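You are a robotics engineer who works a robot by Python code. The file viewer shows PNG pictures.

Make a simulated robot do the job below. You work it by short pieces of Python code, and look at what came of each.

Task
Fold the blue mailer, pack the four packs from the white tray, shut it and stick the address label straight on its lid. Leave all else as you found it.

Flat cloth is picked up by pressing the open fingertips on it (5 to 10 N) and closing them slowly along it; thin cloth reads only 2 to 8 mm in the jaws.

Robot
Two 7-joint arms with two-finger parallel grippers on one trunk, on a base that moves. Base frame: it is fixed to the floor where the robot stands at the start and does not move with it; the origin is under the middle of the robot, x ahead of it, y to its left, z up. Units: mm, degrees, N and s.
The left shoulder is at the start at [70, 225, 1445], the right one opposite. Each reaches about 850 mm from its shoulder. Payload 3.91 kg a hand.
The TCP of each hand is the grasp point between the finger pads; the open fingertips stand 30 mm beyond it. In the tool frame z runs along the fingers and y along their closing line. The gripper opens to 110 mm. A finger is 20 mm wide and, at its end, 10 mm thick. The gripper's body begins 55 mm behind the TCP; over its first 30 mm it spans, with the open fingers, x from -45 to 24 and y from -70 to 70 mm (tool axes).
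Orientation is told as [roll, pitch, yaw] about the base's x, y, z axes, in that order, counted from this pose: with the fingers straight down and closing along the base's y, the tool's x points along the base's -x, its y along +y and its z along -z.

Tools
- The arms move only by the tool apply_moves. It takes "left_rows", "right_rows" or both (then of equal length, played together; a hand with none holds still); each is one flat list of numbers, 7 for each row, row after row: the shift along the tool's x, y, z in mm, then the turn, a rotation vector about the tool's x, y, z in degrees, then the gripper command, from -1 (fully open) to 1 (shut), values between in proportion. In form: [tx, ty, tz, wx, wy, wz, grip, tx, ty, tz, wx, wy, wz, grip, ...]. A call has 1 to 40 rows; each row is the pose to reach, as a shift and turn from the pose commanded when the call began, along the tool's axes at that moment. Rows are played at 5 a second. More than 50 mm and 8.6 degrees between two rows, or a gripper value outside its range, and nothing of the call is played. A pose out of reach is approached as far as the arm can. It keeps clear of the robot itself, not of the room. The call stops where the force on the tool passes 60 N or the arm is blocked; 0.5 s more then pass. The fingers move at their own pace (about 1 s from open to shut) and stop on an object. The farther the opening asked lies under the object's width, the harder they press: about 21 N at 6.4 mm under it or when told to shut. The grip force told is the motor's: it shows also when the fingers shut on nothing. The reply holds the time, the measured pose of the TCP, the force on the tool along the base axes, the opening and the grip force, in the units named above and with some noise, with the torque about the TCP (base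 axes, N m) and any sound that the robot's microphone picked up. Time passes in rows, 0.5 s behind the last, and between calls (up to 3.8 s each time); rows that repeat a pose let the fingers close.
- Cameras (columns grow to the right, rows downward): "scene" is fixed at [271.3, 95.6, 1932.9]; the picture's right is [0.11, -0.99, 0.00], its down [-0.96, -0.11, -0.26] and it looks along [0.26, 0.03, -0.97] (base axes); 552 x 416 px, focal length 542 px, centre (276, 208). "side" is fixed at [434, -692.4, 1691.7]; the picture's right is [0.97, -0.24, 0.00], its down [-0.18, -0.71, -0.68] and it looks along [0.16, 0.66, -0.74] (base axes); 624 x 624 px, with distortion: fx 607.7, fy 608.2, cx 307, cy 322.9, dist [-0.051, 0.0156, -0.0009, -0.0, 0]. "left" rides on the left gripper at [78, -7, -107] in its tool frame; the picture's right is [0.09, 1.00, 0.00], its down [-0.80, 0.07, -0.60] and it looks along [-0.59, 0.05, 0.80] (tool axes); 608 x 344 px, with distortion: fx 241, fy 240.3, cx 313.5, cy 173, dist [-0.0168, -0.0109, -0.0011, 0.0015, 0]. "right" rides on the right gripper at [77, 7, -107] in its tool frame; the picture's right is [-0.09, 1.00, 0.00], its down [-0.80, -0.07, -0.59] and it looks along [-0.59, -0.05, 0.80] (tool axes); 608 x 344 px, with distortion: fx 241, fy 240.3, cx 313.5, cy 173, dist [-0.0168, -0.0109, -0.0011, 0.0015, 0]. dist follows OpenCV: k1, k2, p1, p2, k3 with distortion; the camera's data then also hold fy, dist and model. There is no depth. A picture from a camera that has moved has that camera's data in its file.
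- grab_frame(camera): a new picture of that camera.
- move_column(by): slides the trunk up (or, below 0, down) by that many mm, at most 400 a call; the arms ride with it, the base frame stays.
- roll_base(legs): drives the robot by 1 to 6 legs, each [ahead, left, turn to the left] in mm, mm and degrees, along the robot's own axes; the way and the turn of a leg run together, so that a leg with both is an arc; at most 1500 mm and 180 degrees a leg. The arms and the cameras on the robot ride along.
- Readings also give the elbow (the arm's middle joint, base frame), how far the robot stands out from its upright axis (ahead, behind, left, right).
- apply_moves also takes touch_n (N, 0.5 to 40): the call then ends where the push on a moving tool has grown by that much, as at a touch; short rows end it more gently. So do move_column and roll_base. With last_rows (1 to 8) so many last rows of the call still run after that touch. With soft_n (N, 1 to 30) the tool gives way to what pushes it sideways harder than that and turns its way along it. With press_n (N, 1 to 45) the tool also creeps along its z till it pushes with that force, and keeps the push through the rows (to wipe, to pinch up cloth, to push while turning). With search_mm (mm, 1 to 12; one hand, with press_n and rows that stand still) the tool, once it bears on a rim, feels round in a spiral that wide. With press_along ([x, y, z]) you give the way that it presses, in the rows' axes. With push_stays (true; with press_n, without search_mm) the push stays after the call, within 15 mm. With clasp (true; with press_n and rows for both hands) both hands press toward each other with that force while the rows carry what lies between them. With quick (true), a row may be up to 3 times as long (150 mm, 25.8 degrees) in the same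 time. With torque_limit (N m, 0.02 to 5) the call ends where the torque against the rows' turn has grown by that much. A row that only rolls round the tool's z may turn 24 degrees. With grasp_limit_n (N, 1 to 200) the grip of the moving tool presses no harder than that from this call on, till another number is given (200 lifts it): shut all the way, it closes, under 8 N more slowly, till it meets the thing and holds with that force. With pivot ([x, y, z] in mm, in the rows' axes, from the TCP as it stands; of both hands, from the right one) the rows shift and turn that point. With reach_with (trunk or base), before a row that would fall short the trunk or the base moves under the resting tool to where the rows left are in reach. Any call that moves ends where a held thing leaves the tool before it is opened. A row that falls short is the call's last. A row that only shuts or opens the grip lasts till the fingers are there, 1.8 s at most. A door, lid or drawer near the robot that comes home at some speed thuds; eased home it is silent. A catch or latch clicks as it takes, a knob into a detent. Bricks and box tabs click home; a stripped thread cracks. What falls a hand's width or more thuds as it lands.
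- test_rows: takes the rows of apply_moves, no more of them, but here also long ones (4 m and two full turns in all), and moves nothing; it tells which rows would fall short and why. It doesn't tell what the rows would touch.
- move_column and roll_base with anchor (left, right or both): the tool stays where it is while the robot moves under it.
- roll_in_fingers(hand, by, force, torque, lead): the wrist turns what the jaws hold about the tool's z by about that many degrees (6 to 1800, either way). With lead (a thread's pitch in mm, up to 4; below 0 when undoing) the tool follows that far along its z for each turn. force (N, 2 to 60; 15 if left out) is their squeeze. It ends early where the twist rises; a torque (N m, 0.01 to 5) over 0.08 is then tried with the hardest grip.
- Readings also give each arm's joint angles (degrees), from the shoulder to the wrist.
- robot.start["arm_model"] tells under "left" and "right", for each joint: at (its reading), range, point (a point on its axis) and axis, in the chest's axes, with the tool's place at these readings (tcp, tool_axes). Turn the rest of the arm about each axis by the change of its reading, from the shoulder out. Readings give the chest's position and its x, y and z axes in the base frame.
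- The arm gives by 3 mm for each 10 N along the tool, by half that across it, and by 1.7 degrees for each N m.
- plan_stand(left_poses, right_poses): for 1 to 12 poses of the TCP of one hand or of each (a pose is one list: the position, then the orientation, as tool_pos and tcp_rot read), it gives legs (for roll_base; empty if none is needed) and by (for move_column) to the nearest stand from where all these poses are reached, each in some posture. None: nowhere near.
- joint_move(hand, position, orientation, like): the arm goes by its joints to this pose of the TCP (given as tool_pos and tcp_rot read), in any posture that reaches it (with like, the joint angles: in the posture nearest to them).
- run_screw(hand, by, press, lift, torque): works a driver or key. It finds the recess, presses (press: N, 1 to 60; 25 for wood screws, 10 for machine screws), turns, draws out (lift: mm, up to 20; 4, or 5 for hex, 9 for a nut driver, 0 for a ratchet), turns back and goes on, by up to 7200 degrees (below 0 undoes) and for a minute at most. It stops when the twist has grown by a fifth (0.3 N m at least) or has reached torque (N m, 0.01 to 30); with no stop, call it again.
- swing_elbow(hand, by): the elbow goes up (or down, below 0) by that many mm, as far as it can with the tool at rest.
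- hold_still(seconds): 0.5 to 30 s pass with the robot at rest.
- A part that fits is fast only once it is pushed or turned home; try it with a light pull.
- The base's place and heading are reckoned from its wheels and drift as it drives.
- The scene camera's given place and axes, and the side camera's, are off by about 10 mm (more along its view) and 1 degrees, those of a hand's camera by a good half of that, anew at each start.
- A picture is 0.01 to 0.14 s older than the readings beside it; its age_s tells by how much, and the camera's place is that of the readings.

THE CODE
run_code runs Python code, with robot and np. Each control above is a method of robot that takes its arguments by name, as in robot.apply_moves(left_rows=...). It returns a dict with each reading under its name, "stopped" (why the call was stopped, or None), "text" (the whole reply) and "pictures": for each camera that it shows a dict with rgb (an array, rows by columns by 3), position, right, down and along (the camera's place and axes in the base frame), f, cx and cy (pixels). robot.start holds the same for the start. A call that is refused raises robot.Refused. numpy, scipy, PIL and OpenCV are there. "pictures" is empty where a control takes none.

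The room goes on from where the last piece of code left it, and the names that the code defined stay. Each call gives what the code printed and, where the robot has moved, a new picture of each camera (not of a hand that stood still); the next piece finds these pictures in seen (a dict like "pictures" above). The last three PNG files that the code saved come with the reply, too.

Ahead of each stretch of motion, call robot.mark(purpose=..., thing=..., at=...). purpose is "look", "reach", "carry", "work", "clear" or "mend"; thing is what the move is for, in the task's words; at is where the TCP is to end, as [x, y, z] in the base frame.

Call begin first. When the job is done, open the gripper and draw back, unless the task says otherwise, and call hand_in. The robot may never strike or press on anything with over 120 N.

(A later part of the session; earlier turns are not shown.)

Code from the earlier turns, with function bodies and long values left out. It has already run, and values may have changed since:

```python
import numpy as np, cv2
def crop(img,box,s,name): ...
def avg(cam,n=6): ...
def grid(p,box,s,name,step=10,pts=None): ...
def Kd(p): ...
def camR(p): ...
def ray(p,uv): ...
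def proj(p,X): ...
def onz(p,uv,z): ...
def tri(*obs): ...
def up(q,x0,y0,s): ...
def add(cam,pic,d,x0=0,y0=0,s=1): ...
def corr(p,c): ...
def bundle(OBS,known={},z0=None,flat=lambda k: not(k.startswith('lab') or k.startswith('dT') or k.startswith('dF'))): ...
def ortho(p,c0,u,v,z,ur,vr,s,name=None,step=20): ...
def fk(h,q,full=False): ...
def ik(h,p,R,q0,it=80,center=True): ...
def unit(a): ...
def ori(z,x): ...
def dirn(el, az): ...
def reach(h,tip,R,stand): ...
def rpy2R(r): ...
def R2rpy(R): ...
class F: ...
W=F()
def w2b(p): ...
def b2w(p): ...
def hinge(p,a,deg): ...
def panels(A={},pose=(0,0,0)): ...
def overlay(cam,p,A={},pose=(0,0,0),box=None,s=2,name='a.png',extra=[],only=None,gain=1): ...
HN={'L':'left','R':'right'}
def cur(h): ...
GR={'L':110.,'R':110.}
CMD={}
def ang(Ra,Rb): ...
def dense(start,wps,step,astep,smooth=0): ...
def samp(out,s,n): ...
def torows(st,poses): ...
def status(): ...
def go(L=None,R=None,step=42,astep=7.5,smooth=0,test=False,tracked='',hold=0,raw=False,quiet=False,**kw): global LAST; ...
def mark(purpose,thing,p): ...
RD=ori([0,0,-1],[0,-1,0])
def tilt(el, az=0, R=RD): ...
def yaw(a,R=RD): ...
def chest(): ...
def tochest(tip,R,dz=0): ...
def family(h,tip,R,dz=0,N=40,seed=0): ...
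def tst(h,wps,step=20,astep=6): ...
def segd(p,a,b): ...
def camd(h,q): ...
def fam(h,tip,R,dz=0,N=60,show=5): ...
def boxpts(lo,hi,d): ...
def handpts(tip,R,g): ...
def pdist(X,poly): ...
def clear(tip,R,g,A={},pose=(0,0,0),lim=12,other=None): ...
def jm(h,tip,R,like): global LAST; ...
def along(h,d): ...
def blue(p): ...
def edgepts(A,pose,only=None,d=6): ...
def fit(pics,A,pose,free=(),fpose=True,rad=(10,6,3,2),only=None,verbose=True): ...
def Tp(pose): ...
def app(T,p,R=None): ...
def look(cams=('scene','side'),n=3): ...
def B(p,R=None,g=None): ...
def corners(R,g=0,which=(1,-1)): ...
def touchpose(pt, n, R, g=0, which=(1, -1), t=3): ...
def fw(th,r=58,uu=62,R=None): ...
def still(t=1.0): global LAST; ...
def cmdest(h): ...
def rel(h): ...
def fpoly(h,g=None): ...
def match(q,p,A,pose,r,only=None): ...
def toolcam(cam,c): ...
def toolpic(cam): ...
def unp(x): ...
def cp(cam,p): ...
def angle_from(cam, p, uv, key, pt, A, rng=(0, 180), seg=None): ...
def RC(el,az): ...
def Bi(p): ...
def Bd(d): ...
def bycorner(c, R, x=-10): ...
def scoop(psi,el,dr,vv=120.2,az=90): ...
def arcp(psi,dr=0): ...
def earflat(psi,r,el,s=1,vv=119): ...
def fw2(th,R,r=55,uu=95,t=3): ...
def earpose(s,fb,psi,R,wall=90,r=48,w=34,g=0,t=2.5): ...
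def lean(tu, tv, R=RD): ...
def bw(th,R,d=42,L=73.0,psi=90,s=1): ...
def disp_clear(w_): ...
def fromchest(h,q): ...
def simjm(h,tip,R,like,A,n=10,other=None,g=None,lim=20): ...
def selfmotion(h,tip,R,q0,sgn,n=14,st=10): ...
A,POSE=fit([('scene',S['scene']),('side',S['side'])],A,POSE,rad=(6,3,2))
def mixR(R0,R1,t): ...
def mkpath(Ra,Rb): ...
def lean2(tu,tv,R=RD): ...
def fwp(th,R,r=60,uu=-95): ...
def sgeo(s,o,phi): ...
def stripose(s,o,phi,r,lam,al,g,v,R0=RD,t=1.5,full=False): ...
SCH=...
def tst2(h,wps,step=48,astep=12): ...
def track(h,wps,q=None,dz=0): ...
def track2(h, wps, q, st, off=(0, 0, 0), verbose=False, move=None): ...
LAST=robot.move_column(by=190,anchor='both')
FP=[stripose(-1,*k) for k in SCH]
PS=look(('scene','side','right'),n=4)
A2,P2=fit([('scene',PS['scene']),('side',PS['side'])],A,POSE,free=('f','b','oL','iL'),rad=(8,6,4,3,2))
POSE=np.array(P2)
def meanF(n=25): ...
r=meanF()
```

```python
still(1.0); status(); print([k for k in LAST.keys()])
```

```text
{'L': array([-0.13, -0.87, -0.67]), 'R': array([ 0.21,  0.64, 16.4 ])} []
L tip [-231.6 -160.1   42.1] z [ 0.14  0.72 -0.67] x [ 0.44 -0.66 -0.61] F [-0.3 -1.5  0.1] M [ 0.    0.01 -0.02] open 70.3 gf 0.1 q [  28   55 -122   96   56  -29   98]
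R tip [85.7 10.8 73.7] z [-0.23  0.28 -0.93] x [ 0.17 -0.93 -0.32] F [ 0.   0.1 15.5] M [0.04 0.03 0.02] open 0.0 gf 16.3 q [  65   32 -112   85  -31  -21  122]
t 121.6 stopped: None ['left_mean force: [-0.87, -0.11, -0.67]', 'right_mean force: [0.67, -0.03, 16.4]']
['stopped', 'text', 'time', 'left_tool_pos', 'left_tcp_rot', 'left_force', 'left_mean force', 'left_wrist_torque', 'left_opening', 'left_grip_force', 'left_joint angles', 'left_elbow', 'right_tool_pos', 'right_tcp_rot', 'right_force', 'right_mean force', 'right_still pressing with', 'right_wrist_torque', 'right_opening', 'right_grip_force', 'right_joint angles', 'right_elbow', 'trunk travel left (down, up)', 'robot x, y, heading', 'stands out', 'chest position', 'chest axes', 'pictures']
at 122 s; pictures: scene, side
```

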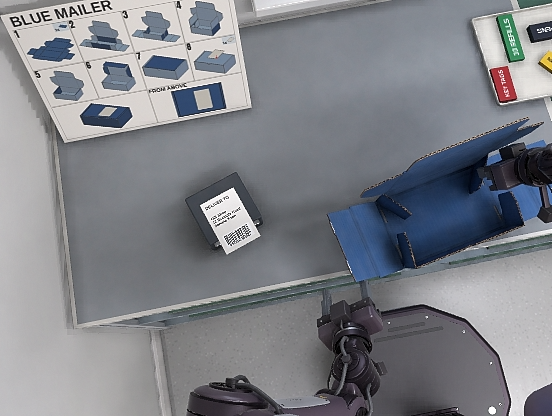

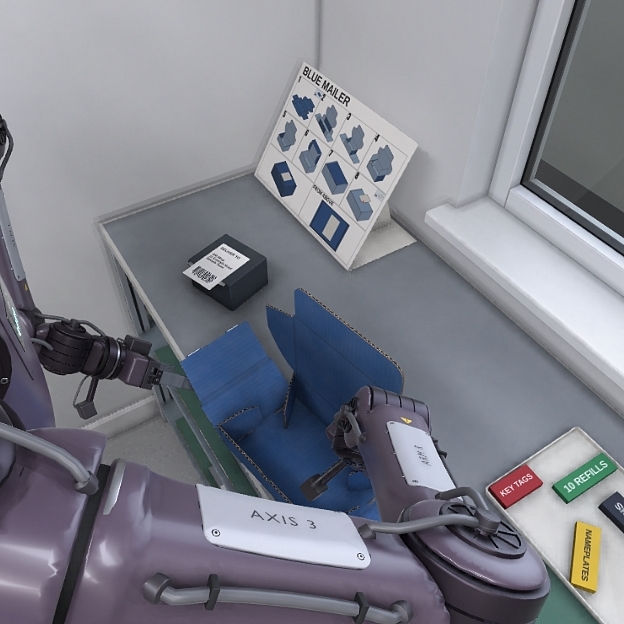

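```python
print(Bi(cur('L')[0]))
def showsch(s,SCH_,A0,h,R0=RD):
    out=[]; n='L' if s<0 else 'R'; o_='R' if h=='L' else 'L'
    for k in SCH_:
        w_,gap,hB,rc=stripose(s,*k,R0=R0,full=True); out.append(w_)
        A_={**A0,'o'+n:k[0],'r'+n:k[1]/2,'i'+n:k[1]/2}
        print(k,np.round(Bi(w_[0])),'Bgap',round(gap,1),'hB',round(hB),'rc',round(rc),{a:b for a,b in clear(*w_,A_,POSE,lim=12,other=(*cur(o_),GR[o_])).items() if a[-2:] not in('o'+n,'i'+n,'r'+n) or a[0]!='f'},disp_clear(w_))
    return out
S1=[(40,2,30,24,42,70,-59),(46,2,36,31,39,70,-56),(52,2,46,37,33,70,-48),(56,2,55,41,27,70,-25),(58,2,60,42,22,70,8)]
F1=showsch(-1,S1,A,'L')
S2=[(70,3,62,40,20,70,8),(82,6,63,38,18,70,8),(89,18,64,37,16,70,8),(90,35,64,37,14,70,8),(90,50,63,36,13,70,8),(90,63,62,34,12,70,8),(90,76,61,29,12,70,8),(90,90,62,23,12,70,8)]
S3=[(90,100,61,21,12,70,8),(90,112,60,17,12,66,8),(90,125,60,12,12,58,8),(90,140,59,8,12,47,8),(90,155,58,4,12,35,8),(90,168,57,1,12,23,8),(90,180,56,0,12,10,8)]
F2=showsch(-1,S2+S3,{**A,'b':88,'ebL':88,'efL':90},'L')
print(tst2('L',F1[1:]+F2))
```

```text
[-254.22  -63.81   42.14]
(40, 2, 30, 24, 42, 70, -59) [-260.  -59.   42.] Bgap 99 hB -1 rc 51 {'hands': 275.0} 159
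(46, 2, 36, 31, 39, 70, -56) [-252.  -56.   56.] Bgap 99 hB -1 rc 66 {'hands': 265.0} 160
(52, 2, 46, 37, 33, 70, -48) [-242.  -48.   74.] Bgap 99 hB -1 rc 59 {'hands': 251.0} 158
(56, 2, 55, 41, 27, 70, -25) [-236.  -25.   86.] Bgap 99 hB -1 rc 72 {'hands': 240.0} 134
(58, 2, 60, 42, 22, 70, 8) [-233.    8.   94.] Bgap 99 hB -1 rc 79 {'hands': 235.0} 100
(70, 3, 62, 40, 20, 70, 8) [-206.    8.  112.] Bgap 99 hB -1 rc 61 {'hands': 205.0} 120
(82, 6, 63, 38, 18, 70, 8) [-173.    8.  123.] Bgap 99 hB -1 rc 63 {'hands': 171.0} 146
(89, 18, 64, 37, 16, 70, 8) [-141.    8.  125.] Bgap 99 hB -1 rc 66 {'hands': 138.0} 170
(90, 35, 64, 37, 14, 70, 8) [-118.    8.  117.] Bgap 99 hB -1 rc 68 {'hands': 117.0} 182
(90, 50, 63, 36, 13, 70, 8) [-104.    8.  105.] Bgap 15.3 hB 79 rc 68 {'hands': 105.0} 189
(90, 63, 62, 34, 12, 70, 8) [-97.   8.  94.] Bgap 2.5 hB 73 rc 57 {'fp-ebL': 10.5, 'hands': 101.0} 192
(90, 76, 61, 29, 12, 70, 8) [-93.   8.  85.] Bgap 0.8 hB 66 rc 57 {'fp-efL': 10.8, 'fp-ebL': 4.8, 'hands': 98.0} 200
(90, 90, 62, 23, 12, 70, 8) [-90.   8.  74.] Bgap -0.2 hB 58 rc 58 {'fp-efL': 9.5, 'fp-ebL': 1.9, 'hands': 95.0} 208
(90, 100, 61, 21, 12, 70, 8) [-91.   8.  64.] Bgap 1.3 hB 50 rc 58 {'fp-efL': 9.4, 'fp-ebL': 3.3, 'hands': 91.0} 208
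(90, 112, 60, 17, 12, 66, 8) [-93.   8.  55.] Bgap 2.0 hB 43 rc 57 {'fp-efL': 9.2, 'fp-ebL': 3.9, 'hands': 86.0} 209
(90, 125, 60, 12, 12, 58, 8) [-95.   8.  46.] Bgap 0.6 hB 38 rc 58 {'fp-efL': 7.8, 'fp-ebL': 2.3, 'hands': 80.0} 213
(90, 140, 59, 8, 12, 47, 8) [-99.   8.  37.] Bgap -0.0 hB 31 rc 58 {'fp-efL': 6.8, 'fp-ebL': 1.6, 'hands': 80.0} 213
(90, 155, 58, 4, 12, 35, 8) [-105.    8.   29.] Bgap 0.6 hB 26 rc 58 {'fp-efL': 6.6, 'fp-ebL': 2.2, 'hands': 79.0} 212
(90, 168, 57, 1, 12, 23, 8) [-112.    8.   25.] Bgap 1.0 hB 23 rc 58 {'fp-efL': 5.8, 'fp-ebL': 2.5, 'hands': 79.0} 210
(90, 180, 56, 0, 12, 10, 8) [-117.    8.   23.] Bgap -0.0 hB 79 rc 54 {'fp-efL': 4.0, 'fp-ebL': 1.5, 'fm-efL': 6.0, 'fm-ebL': 8.1, 'hands': 82.0} 207
every row is in reach
at 122 s; pictures: scene, side
```

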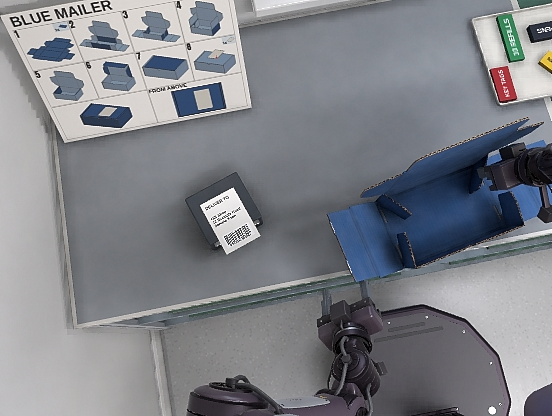

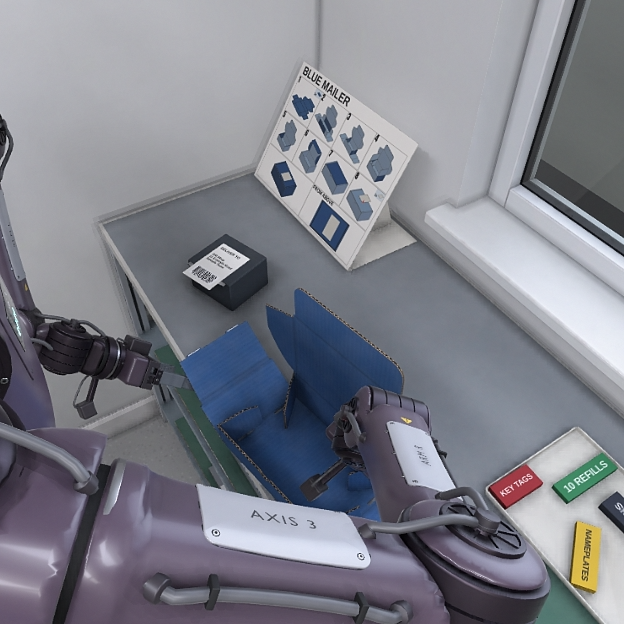

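```python
S1=[(45,2,33,33,39,70,-58),(51,2,44,42,33,70,-50),(55,2,54,47,27,70,-25),(57,2,58,48,22,70,6)]
F1=showsch(-1,S1,A,'L')
print(tst2('L',F1))
mark('work','left side wall of the blue mailer',F1[-1][0])
go(L=F1,step=16,astep=5,smooth=3,tracked='L')
```

```text
(45, 2, 33, 33, 39, 70, -58) [-250.  -58.   51.] Bgap 99 hB -1 rc 61 {'hands': 265.0} 164
(51, 2, 44, 42, 33, 70, -50) [-240.  -50.   68.] Bgap 99 hB -1 rc 58 {'hands': 251.0} 156
(55, 2, 54, 47, 27, 70, -25) [-234.  -25.   82.] Bgap 99 hB -1 rc 71 {'hands': 240.0} 128
(57, 2, 58, 48, 22, 70, 6) [-230.    6.   88.] Bgap 99 hB -1 rc 56 {'hands': 236.0} 97
every row is in reach
L tip [-221.7  -88.8   86.3] z [ 0.6   0.51 -0.62] x [ 0.45 -0.85 -0.26] F [-1.2 -0.1 -1.4] M [0.01 0.07 0.01] open 70.3 gf 0.0 q [  46   66 -118   94   22   10  125]
R tip [82.3 11.3 73.8] z [-0.23  0.28 -0.93] x [ 0.17 -0.93 -0.32] F [-4.1  2.5 15.7] M [0.14 0.08 0.04] open 0.0 gf 16.8 q [  65   32 -112   85  -30  -21  122]
t 124.6 stopped: None ["left joints allow a turn about the tool's z of: [300.0, -50.0]"]
at 125 s; pictures: scene, left, side
```

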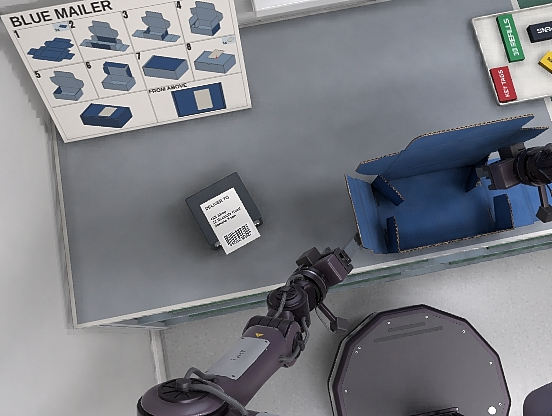

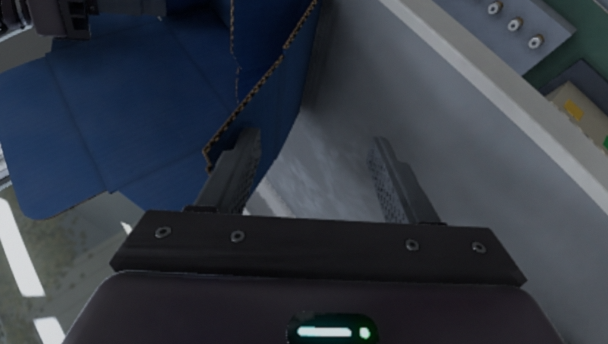

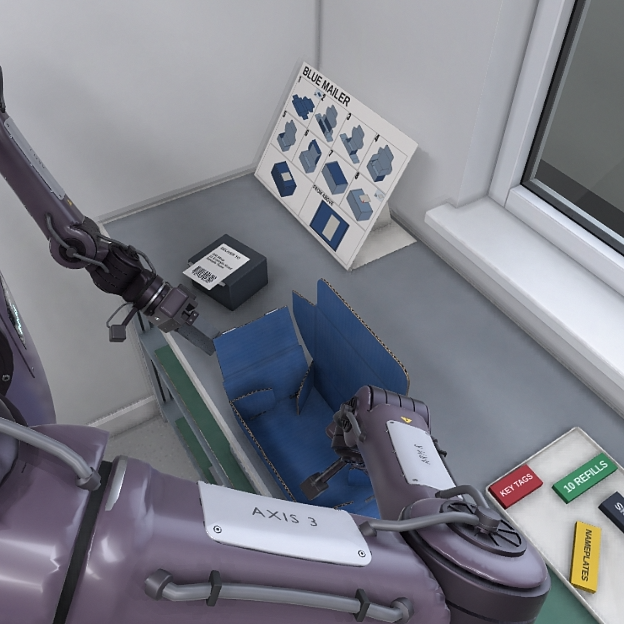

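```python
PS=look(('scene','side','right','left'),n=4)
A.update(oL=57,rL=5,iL=5)
A2,P2=fit([('scene',PS['scene']),('side',PS['side'])],A,(-8,-32,0),free=(),rad=(14,10,6,4))
A2,P2=fit([('scene',PS['scene']),('side',PS['side'])],A2,P2,free=('f','b','oL','iL'),rad=(8,6,4,3,2))
overlay('scene',PS['scene'],A2,P2,box=(290,90,552,320),s=4.5,name='a.png',gain=1.3,extra=fpoly('L'))
overlay('side',PS['side'],A2,P2,box=(140,260,420,530),s=4.2,name='b.png',gain=1.5,extra=fpoly('L'))
overlay('right',PS['right'],A2,P2,box=(150,0,608,240),s=2.5,name='c.png',gain=1.5)
```

```text
pose [ -6.61 -30.6    1.1 ] {} n [567, 361] med 1.41
pose [ -5.58 -30.15   0.74] {'f': 83.9, 'b': 93.2, 'oL': 46.5, 'iL': 28.4} n [577, 316] med 0.61
at 125 s; pictures: a.png, b.png, c.png
```

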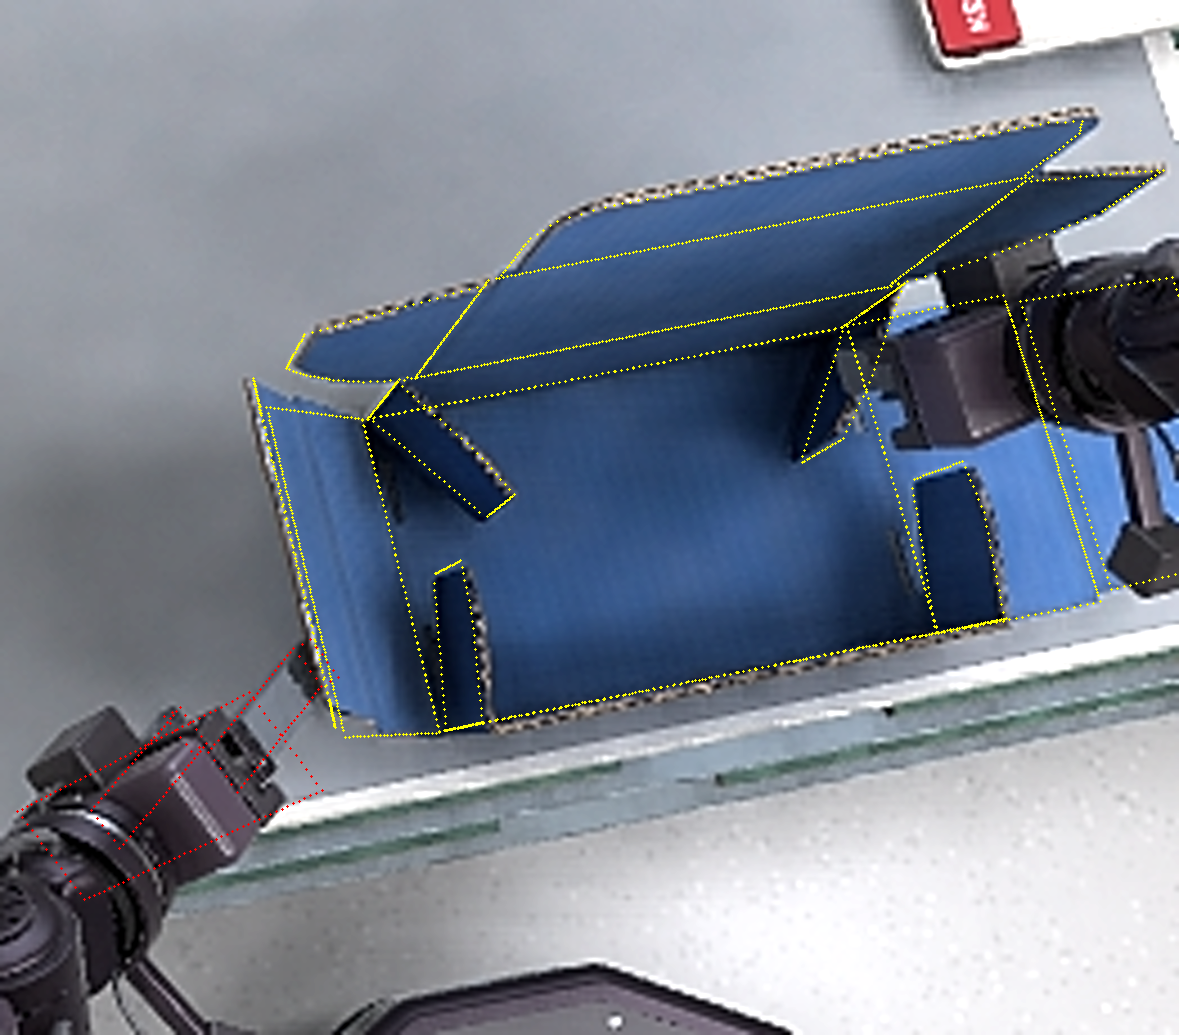

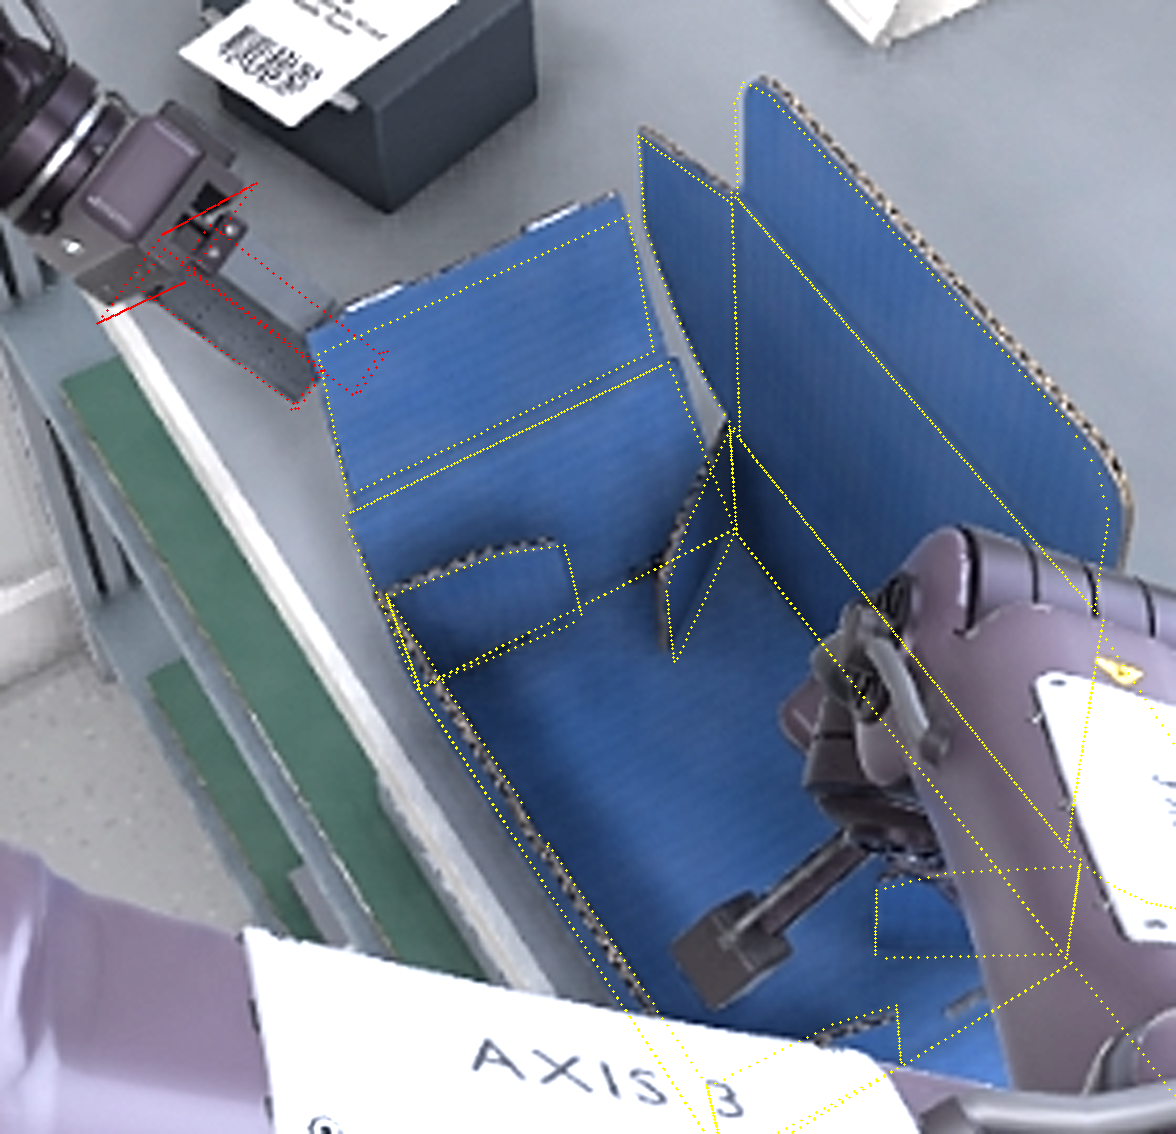

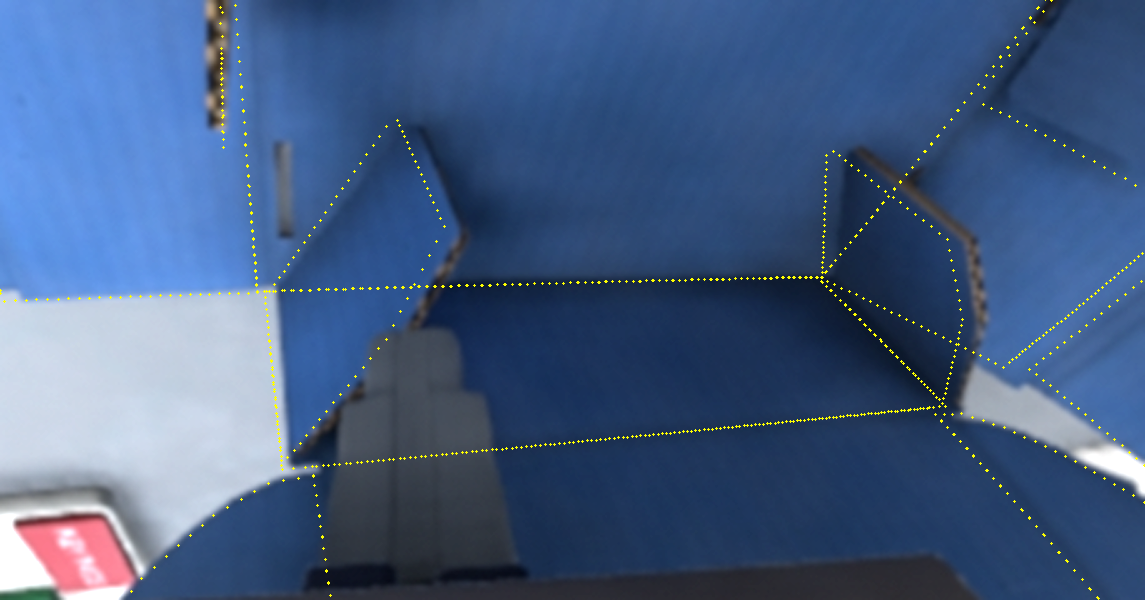

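```python
POSE=np.array([-6.5,-30.2,0.8]); A.update(oL=62,rL=1,iL=1)
pc,Rc_=cmdest('R'); print(pc,cur('R')[0])
mark('work','back wall of the blue mailer (ease the hold so its ears swing free)',pc+[0,4,7])
go(R=[(pc+[-0.3,4,7],Rc_,0)],step=3,tracked=rel('R'),hold=2)
```

```text
[82.44 11.46 69.59] [82.29 11.29 73.75]
L tip [-221.4  -88.5   86.7] z [ 0.6   0.51 -0.62] x [ 0.45 -0.85 -0.26] F [-0.5  1.   0.1] M [0.   0.04 0.03] open 70.3 gf 0.0 q [  46   66 -118   94   22   10  125]
R tip [85.1 11.4 73.8] z [-0.22  0.26 -0.94] x [ 0.17 -0.94 -0.31] F [ 0.1 -1.1  6.1] M [-0.02 -0.01 -0.02] open 0.0 gf 16.5 q [  65   32 -111   85  -32  -20  122]
t 125.7 stopped: None ['left_mean force: [-0.65, 0.35, -0.79]', 'right_mean force: [-1.56, -0.37, 5.84]', "right joints allow a turn about the tool's z of: [170.0, -320.0]"]
at 126 s; pictures: scene, right, side
```

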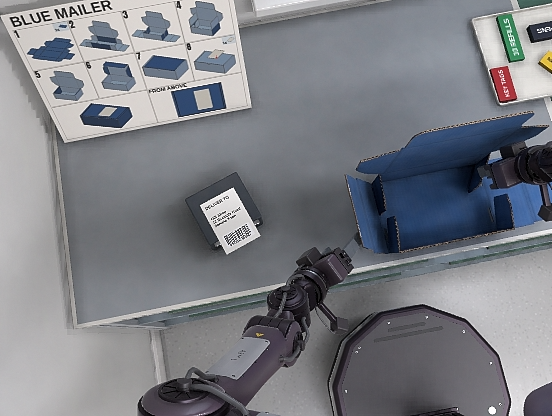

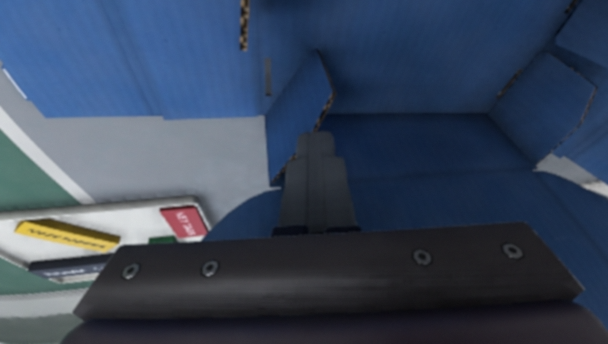

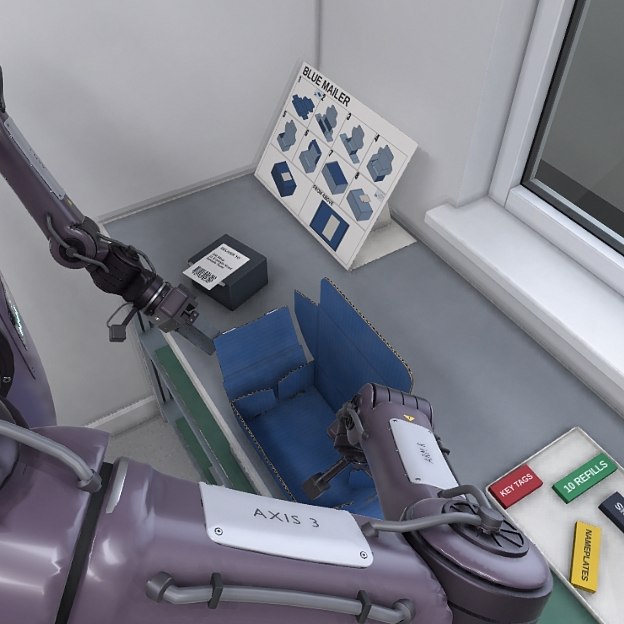

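```python
PS=look(('scene','side','right','left'),n=4)
A.update(ebL=90,b=91,ebR=127)
A2,P2=fit([('scene',PS['scene']),('side',PS['side'])],A,POSE,free=('f','b','l','oL'),rad=(6,4,3,2))
A3,P3=fit([('left',PS['left'])],A2,P2,free=(),rad=(8,6,4,3,2))
A4,P4=fit([('right',PS['right'])],A2,P2,free=(),rad=(8,6,4,3,2))
overlay('scene',PS['scene'],A2,P2,box=(330,100,552,280),s=5.5,name='a.png',gain=1.3,extra=fpoly('L'))
overlay('left',PS['left'],A2,P2,box=(0,0,450,240),s=2.8,name='b.png',gain=1.8,extra=fpoly('L'))
overlay('right',PS['right'],A2,P2,box=(150,0,608,240),s=2.5,name='c.png',gain=1.5)
```

```text
pose [ -5.12 -31.2    0.98] {'f': 84.6, 'b': 91.0, 'l': 0.1, 'oL': 61.9} n [491, 317] med 0.63
pose [ -3.15 -35.35   0.51] {} n [179] med 0.73
pose [ -5.   -31.05   1.34] {} n [117] med 0.57
at 126 s; pictures: a.png, b.png, c.png
```

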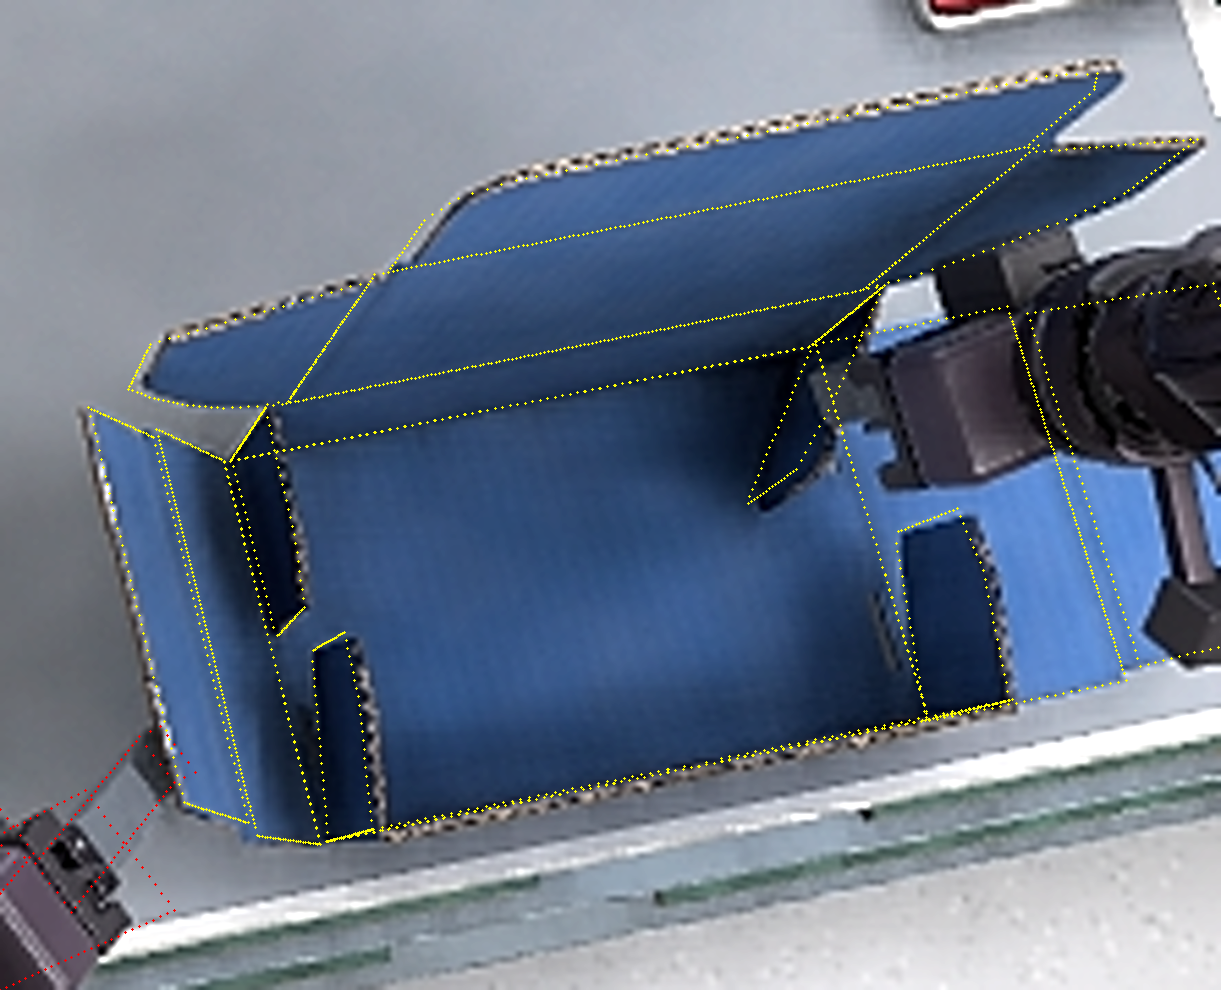

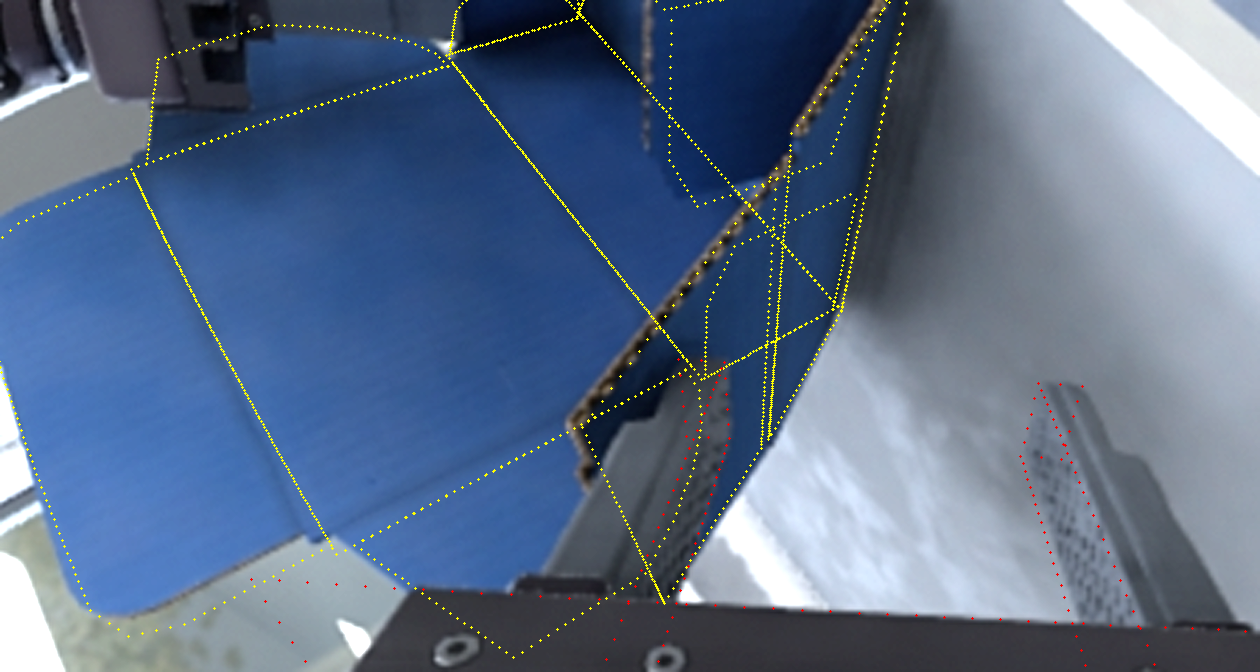

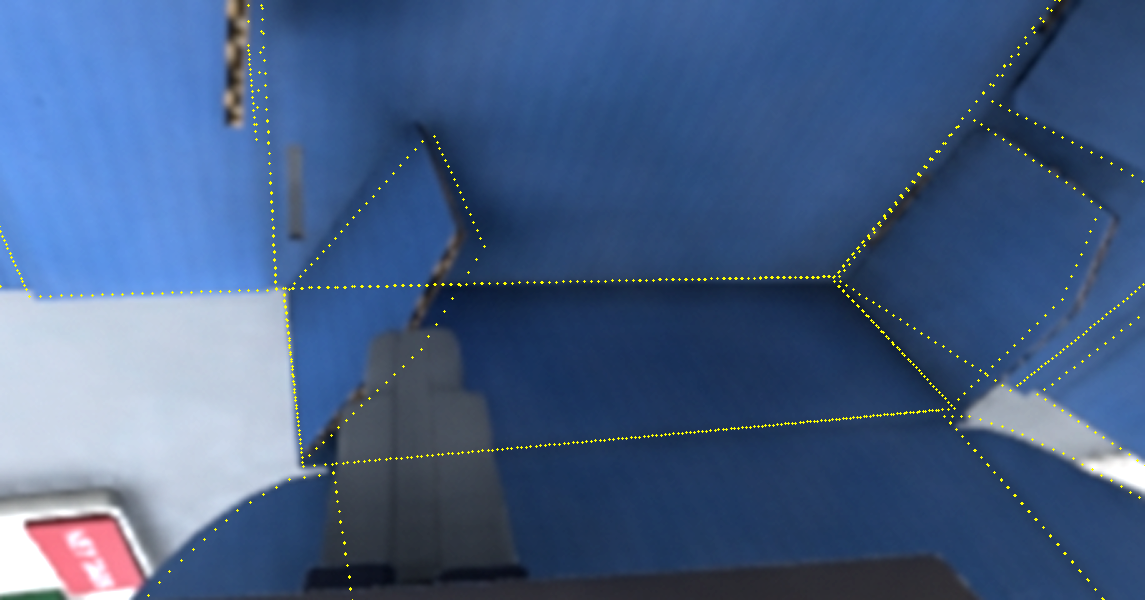

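```python
POSE=np.array([-5,-31.5,0.9]); A.update(f=84,b=90,l=0,oL=62,ebL=88,ebR=124,efL=99)
pL,RL=cur('L'); print('A finger',Bi(pL-40*RL[:,1]))
S2=[(70,2,48,44,20,64,-49),(80,3,47,40,18,58,-49),(89,8,47,38,16,54,-49),(90,22,46,37,14,54,-49),(90,38,45,37,12,54,-49),(90,54,44,37,11,54,-49),(90,68,44,36,10,54,-49),(90,80,44,32,10,54,-49),(90,92,45,29,10,54,-49)]
S3=[(90,105,45,22,10,50,-49),(90,120,46,15,10,46,-49),(90,135,48,9,10,41,-49),(90,150,50,5,10,34,-49),(90,165,52,2,10,24,-49),(90,180,54,0,10,10,-49)]
F2=showsch(-1,S2+S3,{**A,'efL':90},'L')
print(tst2('L',F2))
```

```text
A finger [-190.97  -49.12  116.47]
(70, 2, 48, 44, 20, 64, -49) [-198.  -49.   98.] Bgap 99 hB -1 rc 47 {'hands': 218.0} 95
(80, 3, 47, 40, 18, 58, -49) [-174.  -49.  109.] Bgap 99 hB -1 rc 47 {'hands': 194.0} 120
(89, 8, 47, 38, 16, 54, -49) [-148.  -49.  114.] Bgap 99 hB -1 rc 49 {'hands': 169.0} 144
(90, 22, 46, 37, 14, 54, -49) [-133.  -49.  112.] Bgap 99 hB -1 rc 49 {'hands': 154.0} 156
(90, 38, 45, 37, 12, 54, -49) [-120.  -49.  105.] Bgap 99 hB -1 rc 49 {'hands': 142.0} 162
(90, 54, 44, 37, 11, 54, -49) [-109.  -49.   95.] Bgap 7.8 hB 77 rc 39 {'fp-efL': 11.8, 'hands': 134.0} 164
(90, 68, 44, 36, 10, 54, -49) [-103.  -49.   87.] Bgap 2.1 hB 69 rc 40 {'fp-efL': 6.1, 'hands': 131.0} 166
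(90, 80, 44, 32, 10, 54, -49) [-101.  -49.   80.] Bgap 0.6 hB 64 rc 40 {'fp-efL': 4.6, 'hands': 130.0} 174
(90, 92, 45, 29, 10, 54, -49) [-98. -49.  72.] Bgap -0.9 hB 58 rc 42 {'fp-efL': 3.1, 'hands': 128.0} 179
(90, 105, 45, 22, 10, 50, -49) [-98. -49.  66.] Bgap -1.7 hB 55 rc 42 {'fp-efL': 2.3, 'hands': 115.0} 190
(90, 120, 46, 15, 10, 46, -49) [-99. -49.  58.] Bgap -1.7 hB 50 rc 44 {'fp-efL': 2.3, 'hands': 102.0} 198
(90, 135, 48, 9, 10, 41, -49) [-101.  -49.   48.] Bgap -1.4 hB 43 rc 46 {'fp-efL': 2.6, 'hands': 94.0} 203
(90, 150, 50, 5, 10, 34, -49) [-105.  -49.   39.] Bgap -0.4 hB 36 rc 49 {'fp-efL': 3.6, 'hands': 94.0} 203
(90, 165, 52, 2, 10, 24, -49) [-111.  -49.   31.] Bgap 0.5 hB 29 rc 53 {'fp-efL': 4.5, 'hands': 95.0} 201
(90, 180, 54, 0, 10, 10, -49) [-117.  -49.   25.] Bgap -0.0 hB 79 rc 52 {'fp-efL': 4.0, 'fm-efL': 6.0, 'hands': 97.0} 197
every row is in reach
at 126 s; pictures: scene, side
```

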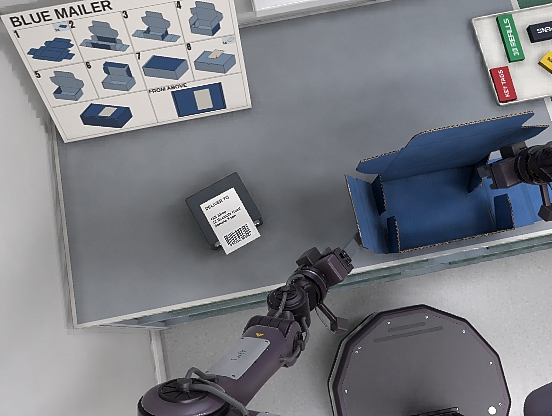

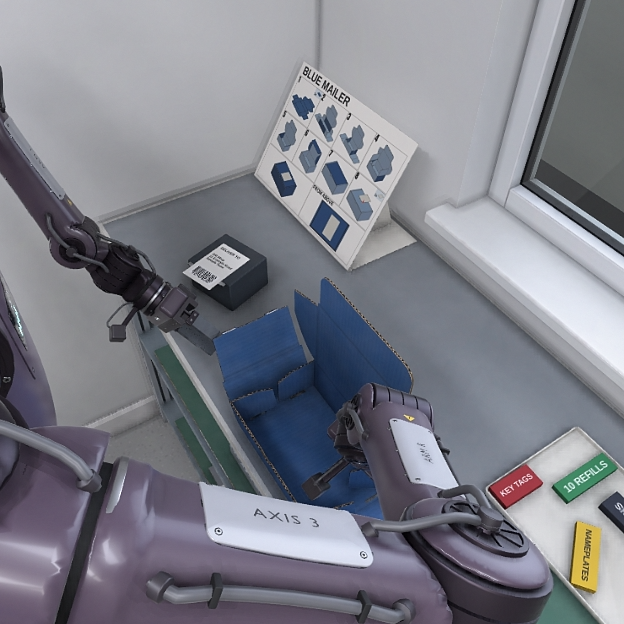

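```python
def plan(h,wps,step,astep=6,smooth=2,tracked=True,q=4,lead=0):
    st=(CMD[h][0],CMD[h][1],GR[h]) if tracked else (*cur(h),GR[h]); d=dense(st,wps,step,astep,smooth); ps=samp(*d,max(1,int(np.ceil(d[1][-1]-1e-3))))
    gs=[p[2] for p in ps]; gs=gs[lead:]+[gs[-1]]*lead; g0=st[2]; out=[]
    for i,(p,g) in enumerate(zip(ps,gs)):
        if abs(g-g0)>=q and (abs(gs[-1]-g)>=q or g==gs[-1]): g0=g
        elif abs(gs[-1]-g)<q and abs(gs[-1]-g0)>0 and abs(g-gs[-1])<abs(g-g0): g0=gs[-1]
        out.append((p[0],p[1],g0))
    return out
pl=plan('L',F2[:4],9,lead=1); print([round(p[2]) for p in pl])
pr=[(CMD['R'][0]+np.array([0,2,1.2])*min(1,(i+1)/2),CMD['R'][1],0) for i in range(len(pl))]
mark('work','left side wall of the blue mailer',pl[-1][0])
go(L=pl,R=pr,raw=True,tracked='LR')
```

```text
[65, 65, 65, 60, 60, 54, 54, 54, 54, 54, 54]
L tip [-137.   -84.2  111.1] z [ 0.58  0.26 -0.77] x [ 0.17 -0.97 -0.2 ] F [-1.8 -1.6  0. ] M [-0.02  0.01 -0.02] open 53.4 gf 0.0 q [  62   60 -118  104   -7   -2  123]
R tip [85.5 12.2 75.4] z [-0.22  0.26 -0.94] x [ 0.17 -0.94 -0.31] F [-0.8  0.1  5.3] M [-0.02  0.02  0.02] open 0.0 gf 16.4 q [  66   32 -111   85  -32  -20  122]
t 128.4 stopped: None ["left joints allow a turn about the tool's z of: [300.0, -50.0]", "right joints allow a turn about the tool's z of: [170.0, -320.0]"]
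at 128 s; pictures: scene, left, side
```

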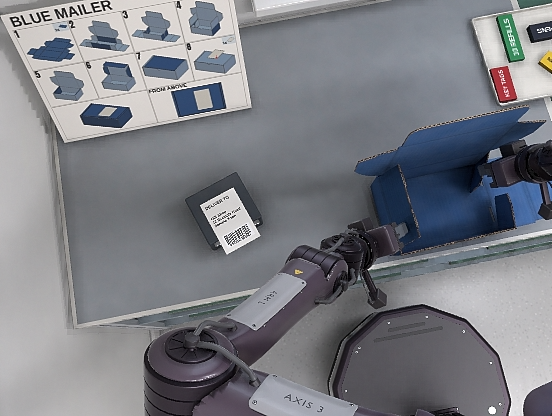

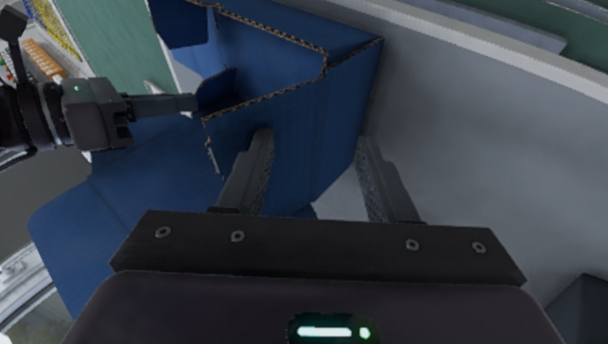

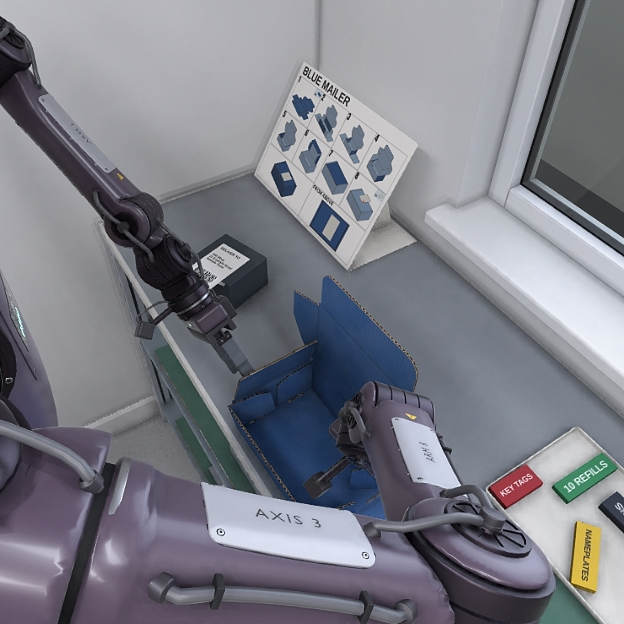

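```python
def check(free=(),boxes=None,cams=('scene','side','left'),gain=1.6,h='L'):
    global PS
    PS=look(('scene','side','left','right'),n=4)
    A2,P2=fit([(c,PS[c]) for c in ('scene','side')],A,POSE,free=free,rad=(6,4,3,2))
    bx={'scene':((330,90,552,280),5.2),'side':((190,260,430,500),4.6),'left':((100,0,450,240),3.4),'right':((150,0,608,240),2.6)}; bx.update(boxes or {})
    for c,n in zip(cams,'abc'): overlay(c,PS[c],A2,P2,box=bx[c][0],s=bx[c][1],name=n+'.png',gain=gain if c!='scene' else 1.3,extra=fpoly(h))
    return A2,P2
A.update(oL=85,rL=15,iL=15,b=89)
A2,P2=check(('b','oL','iL'))
```

```text
pose [ -5.91 -33.18   2.01] {'b': 89.2, 'oL': 76.0, 'iL': 31.0} n [510, 340] med 0.75
at 128 s; pictures: a.png, b.png, c.png
```

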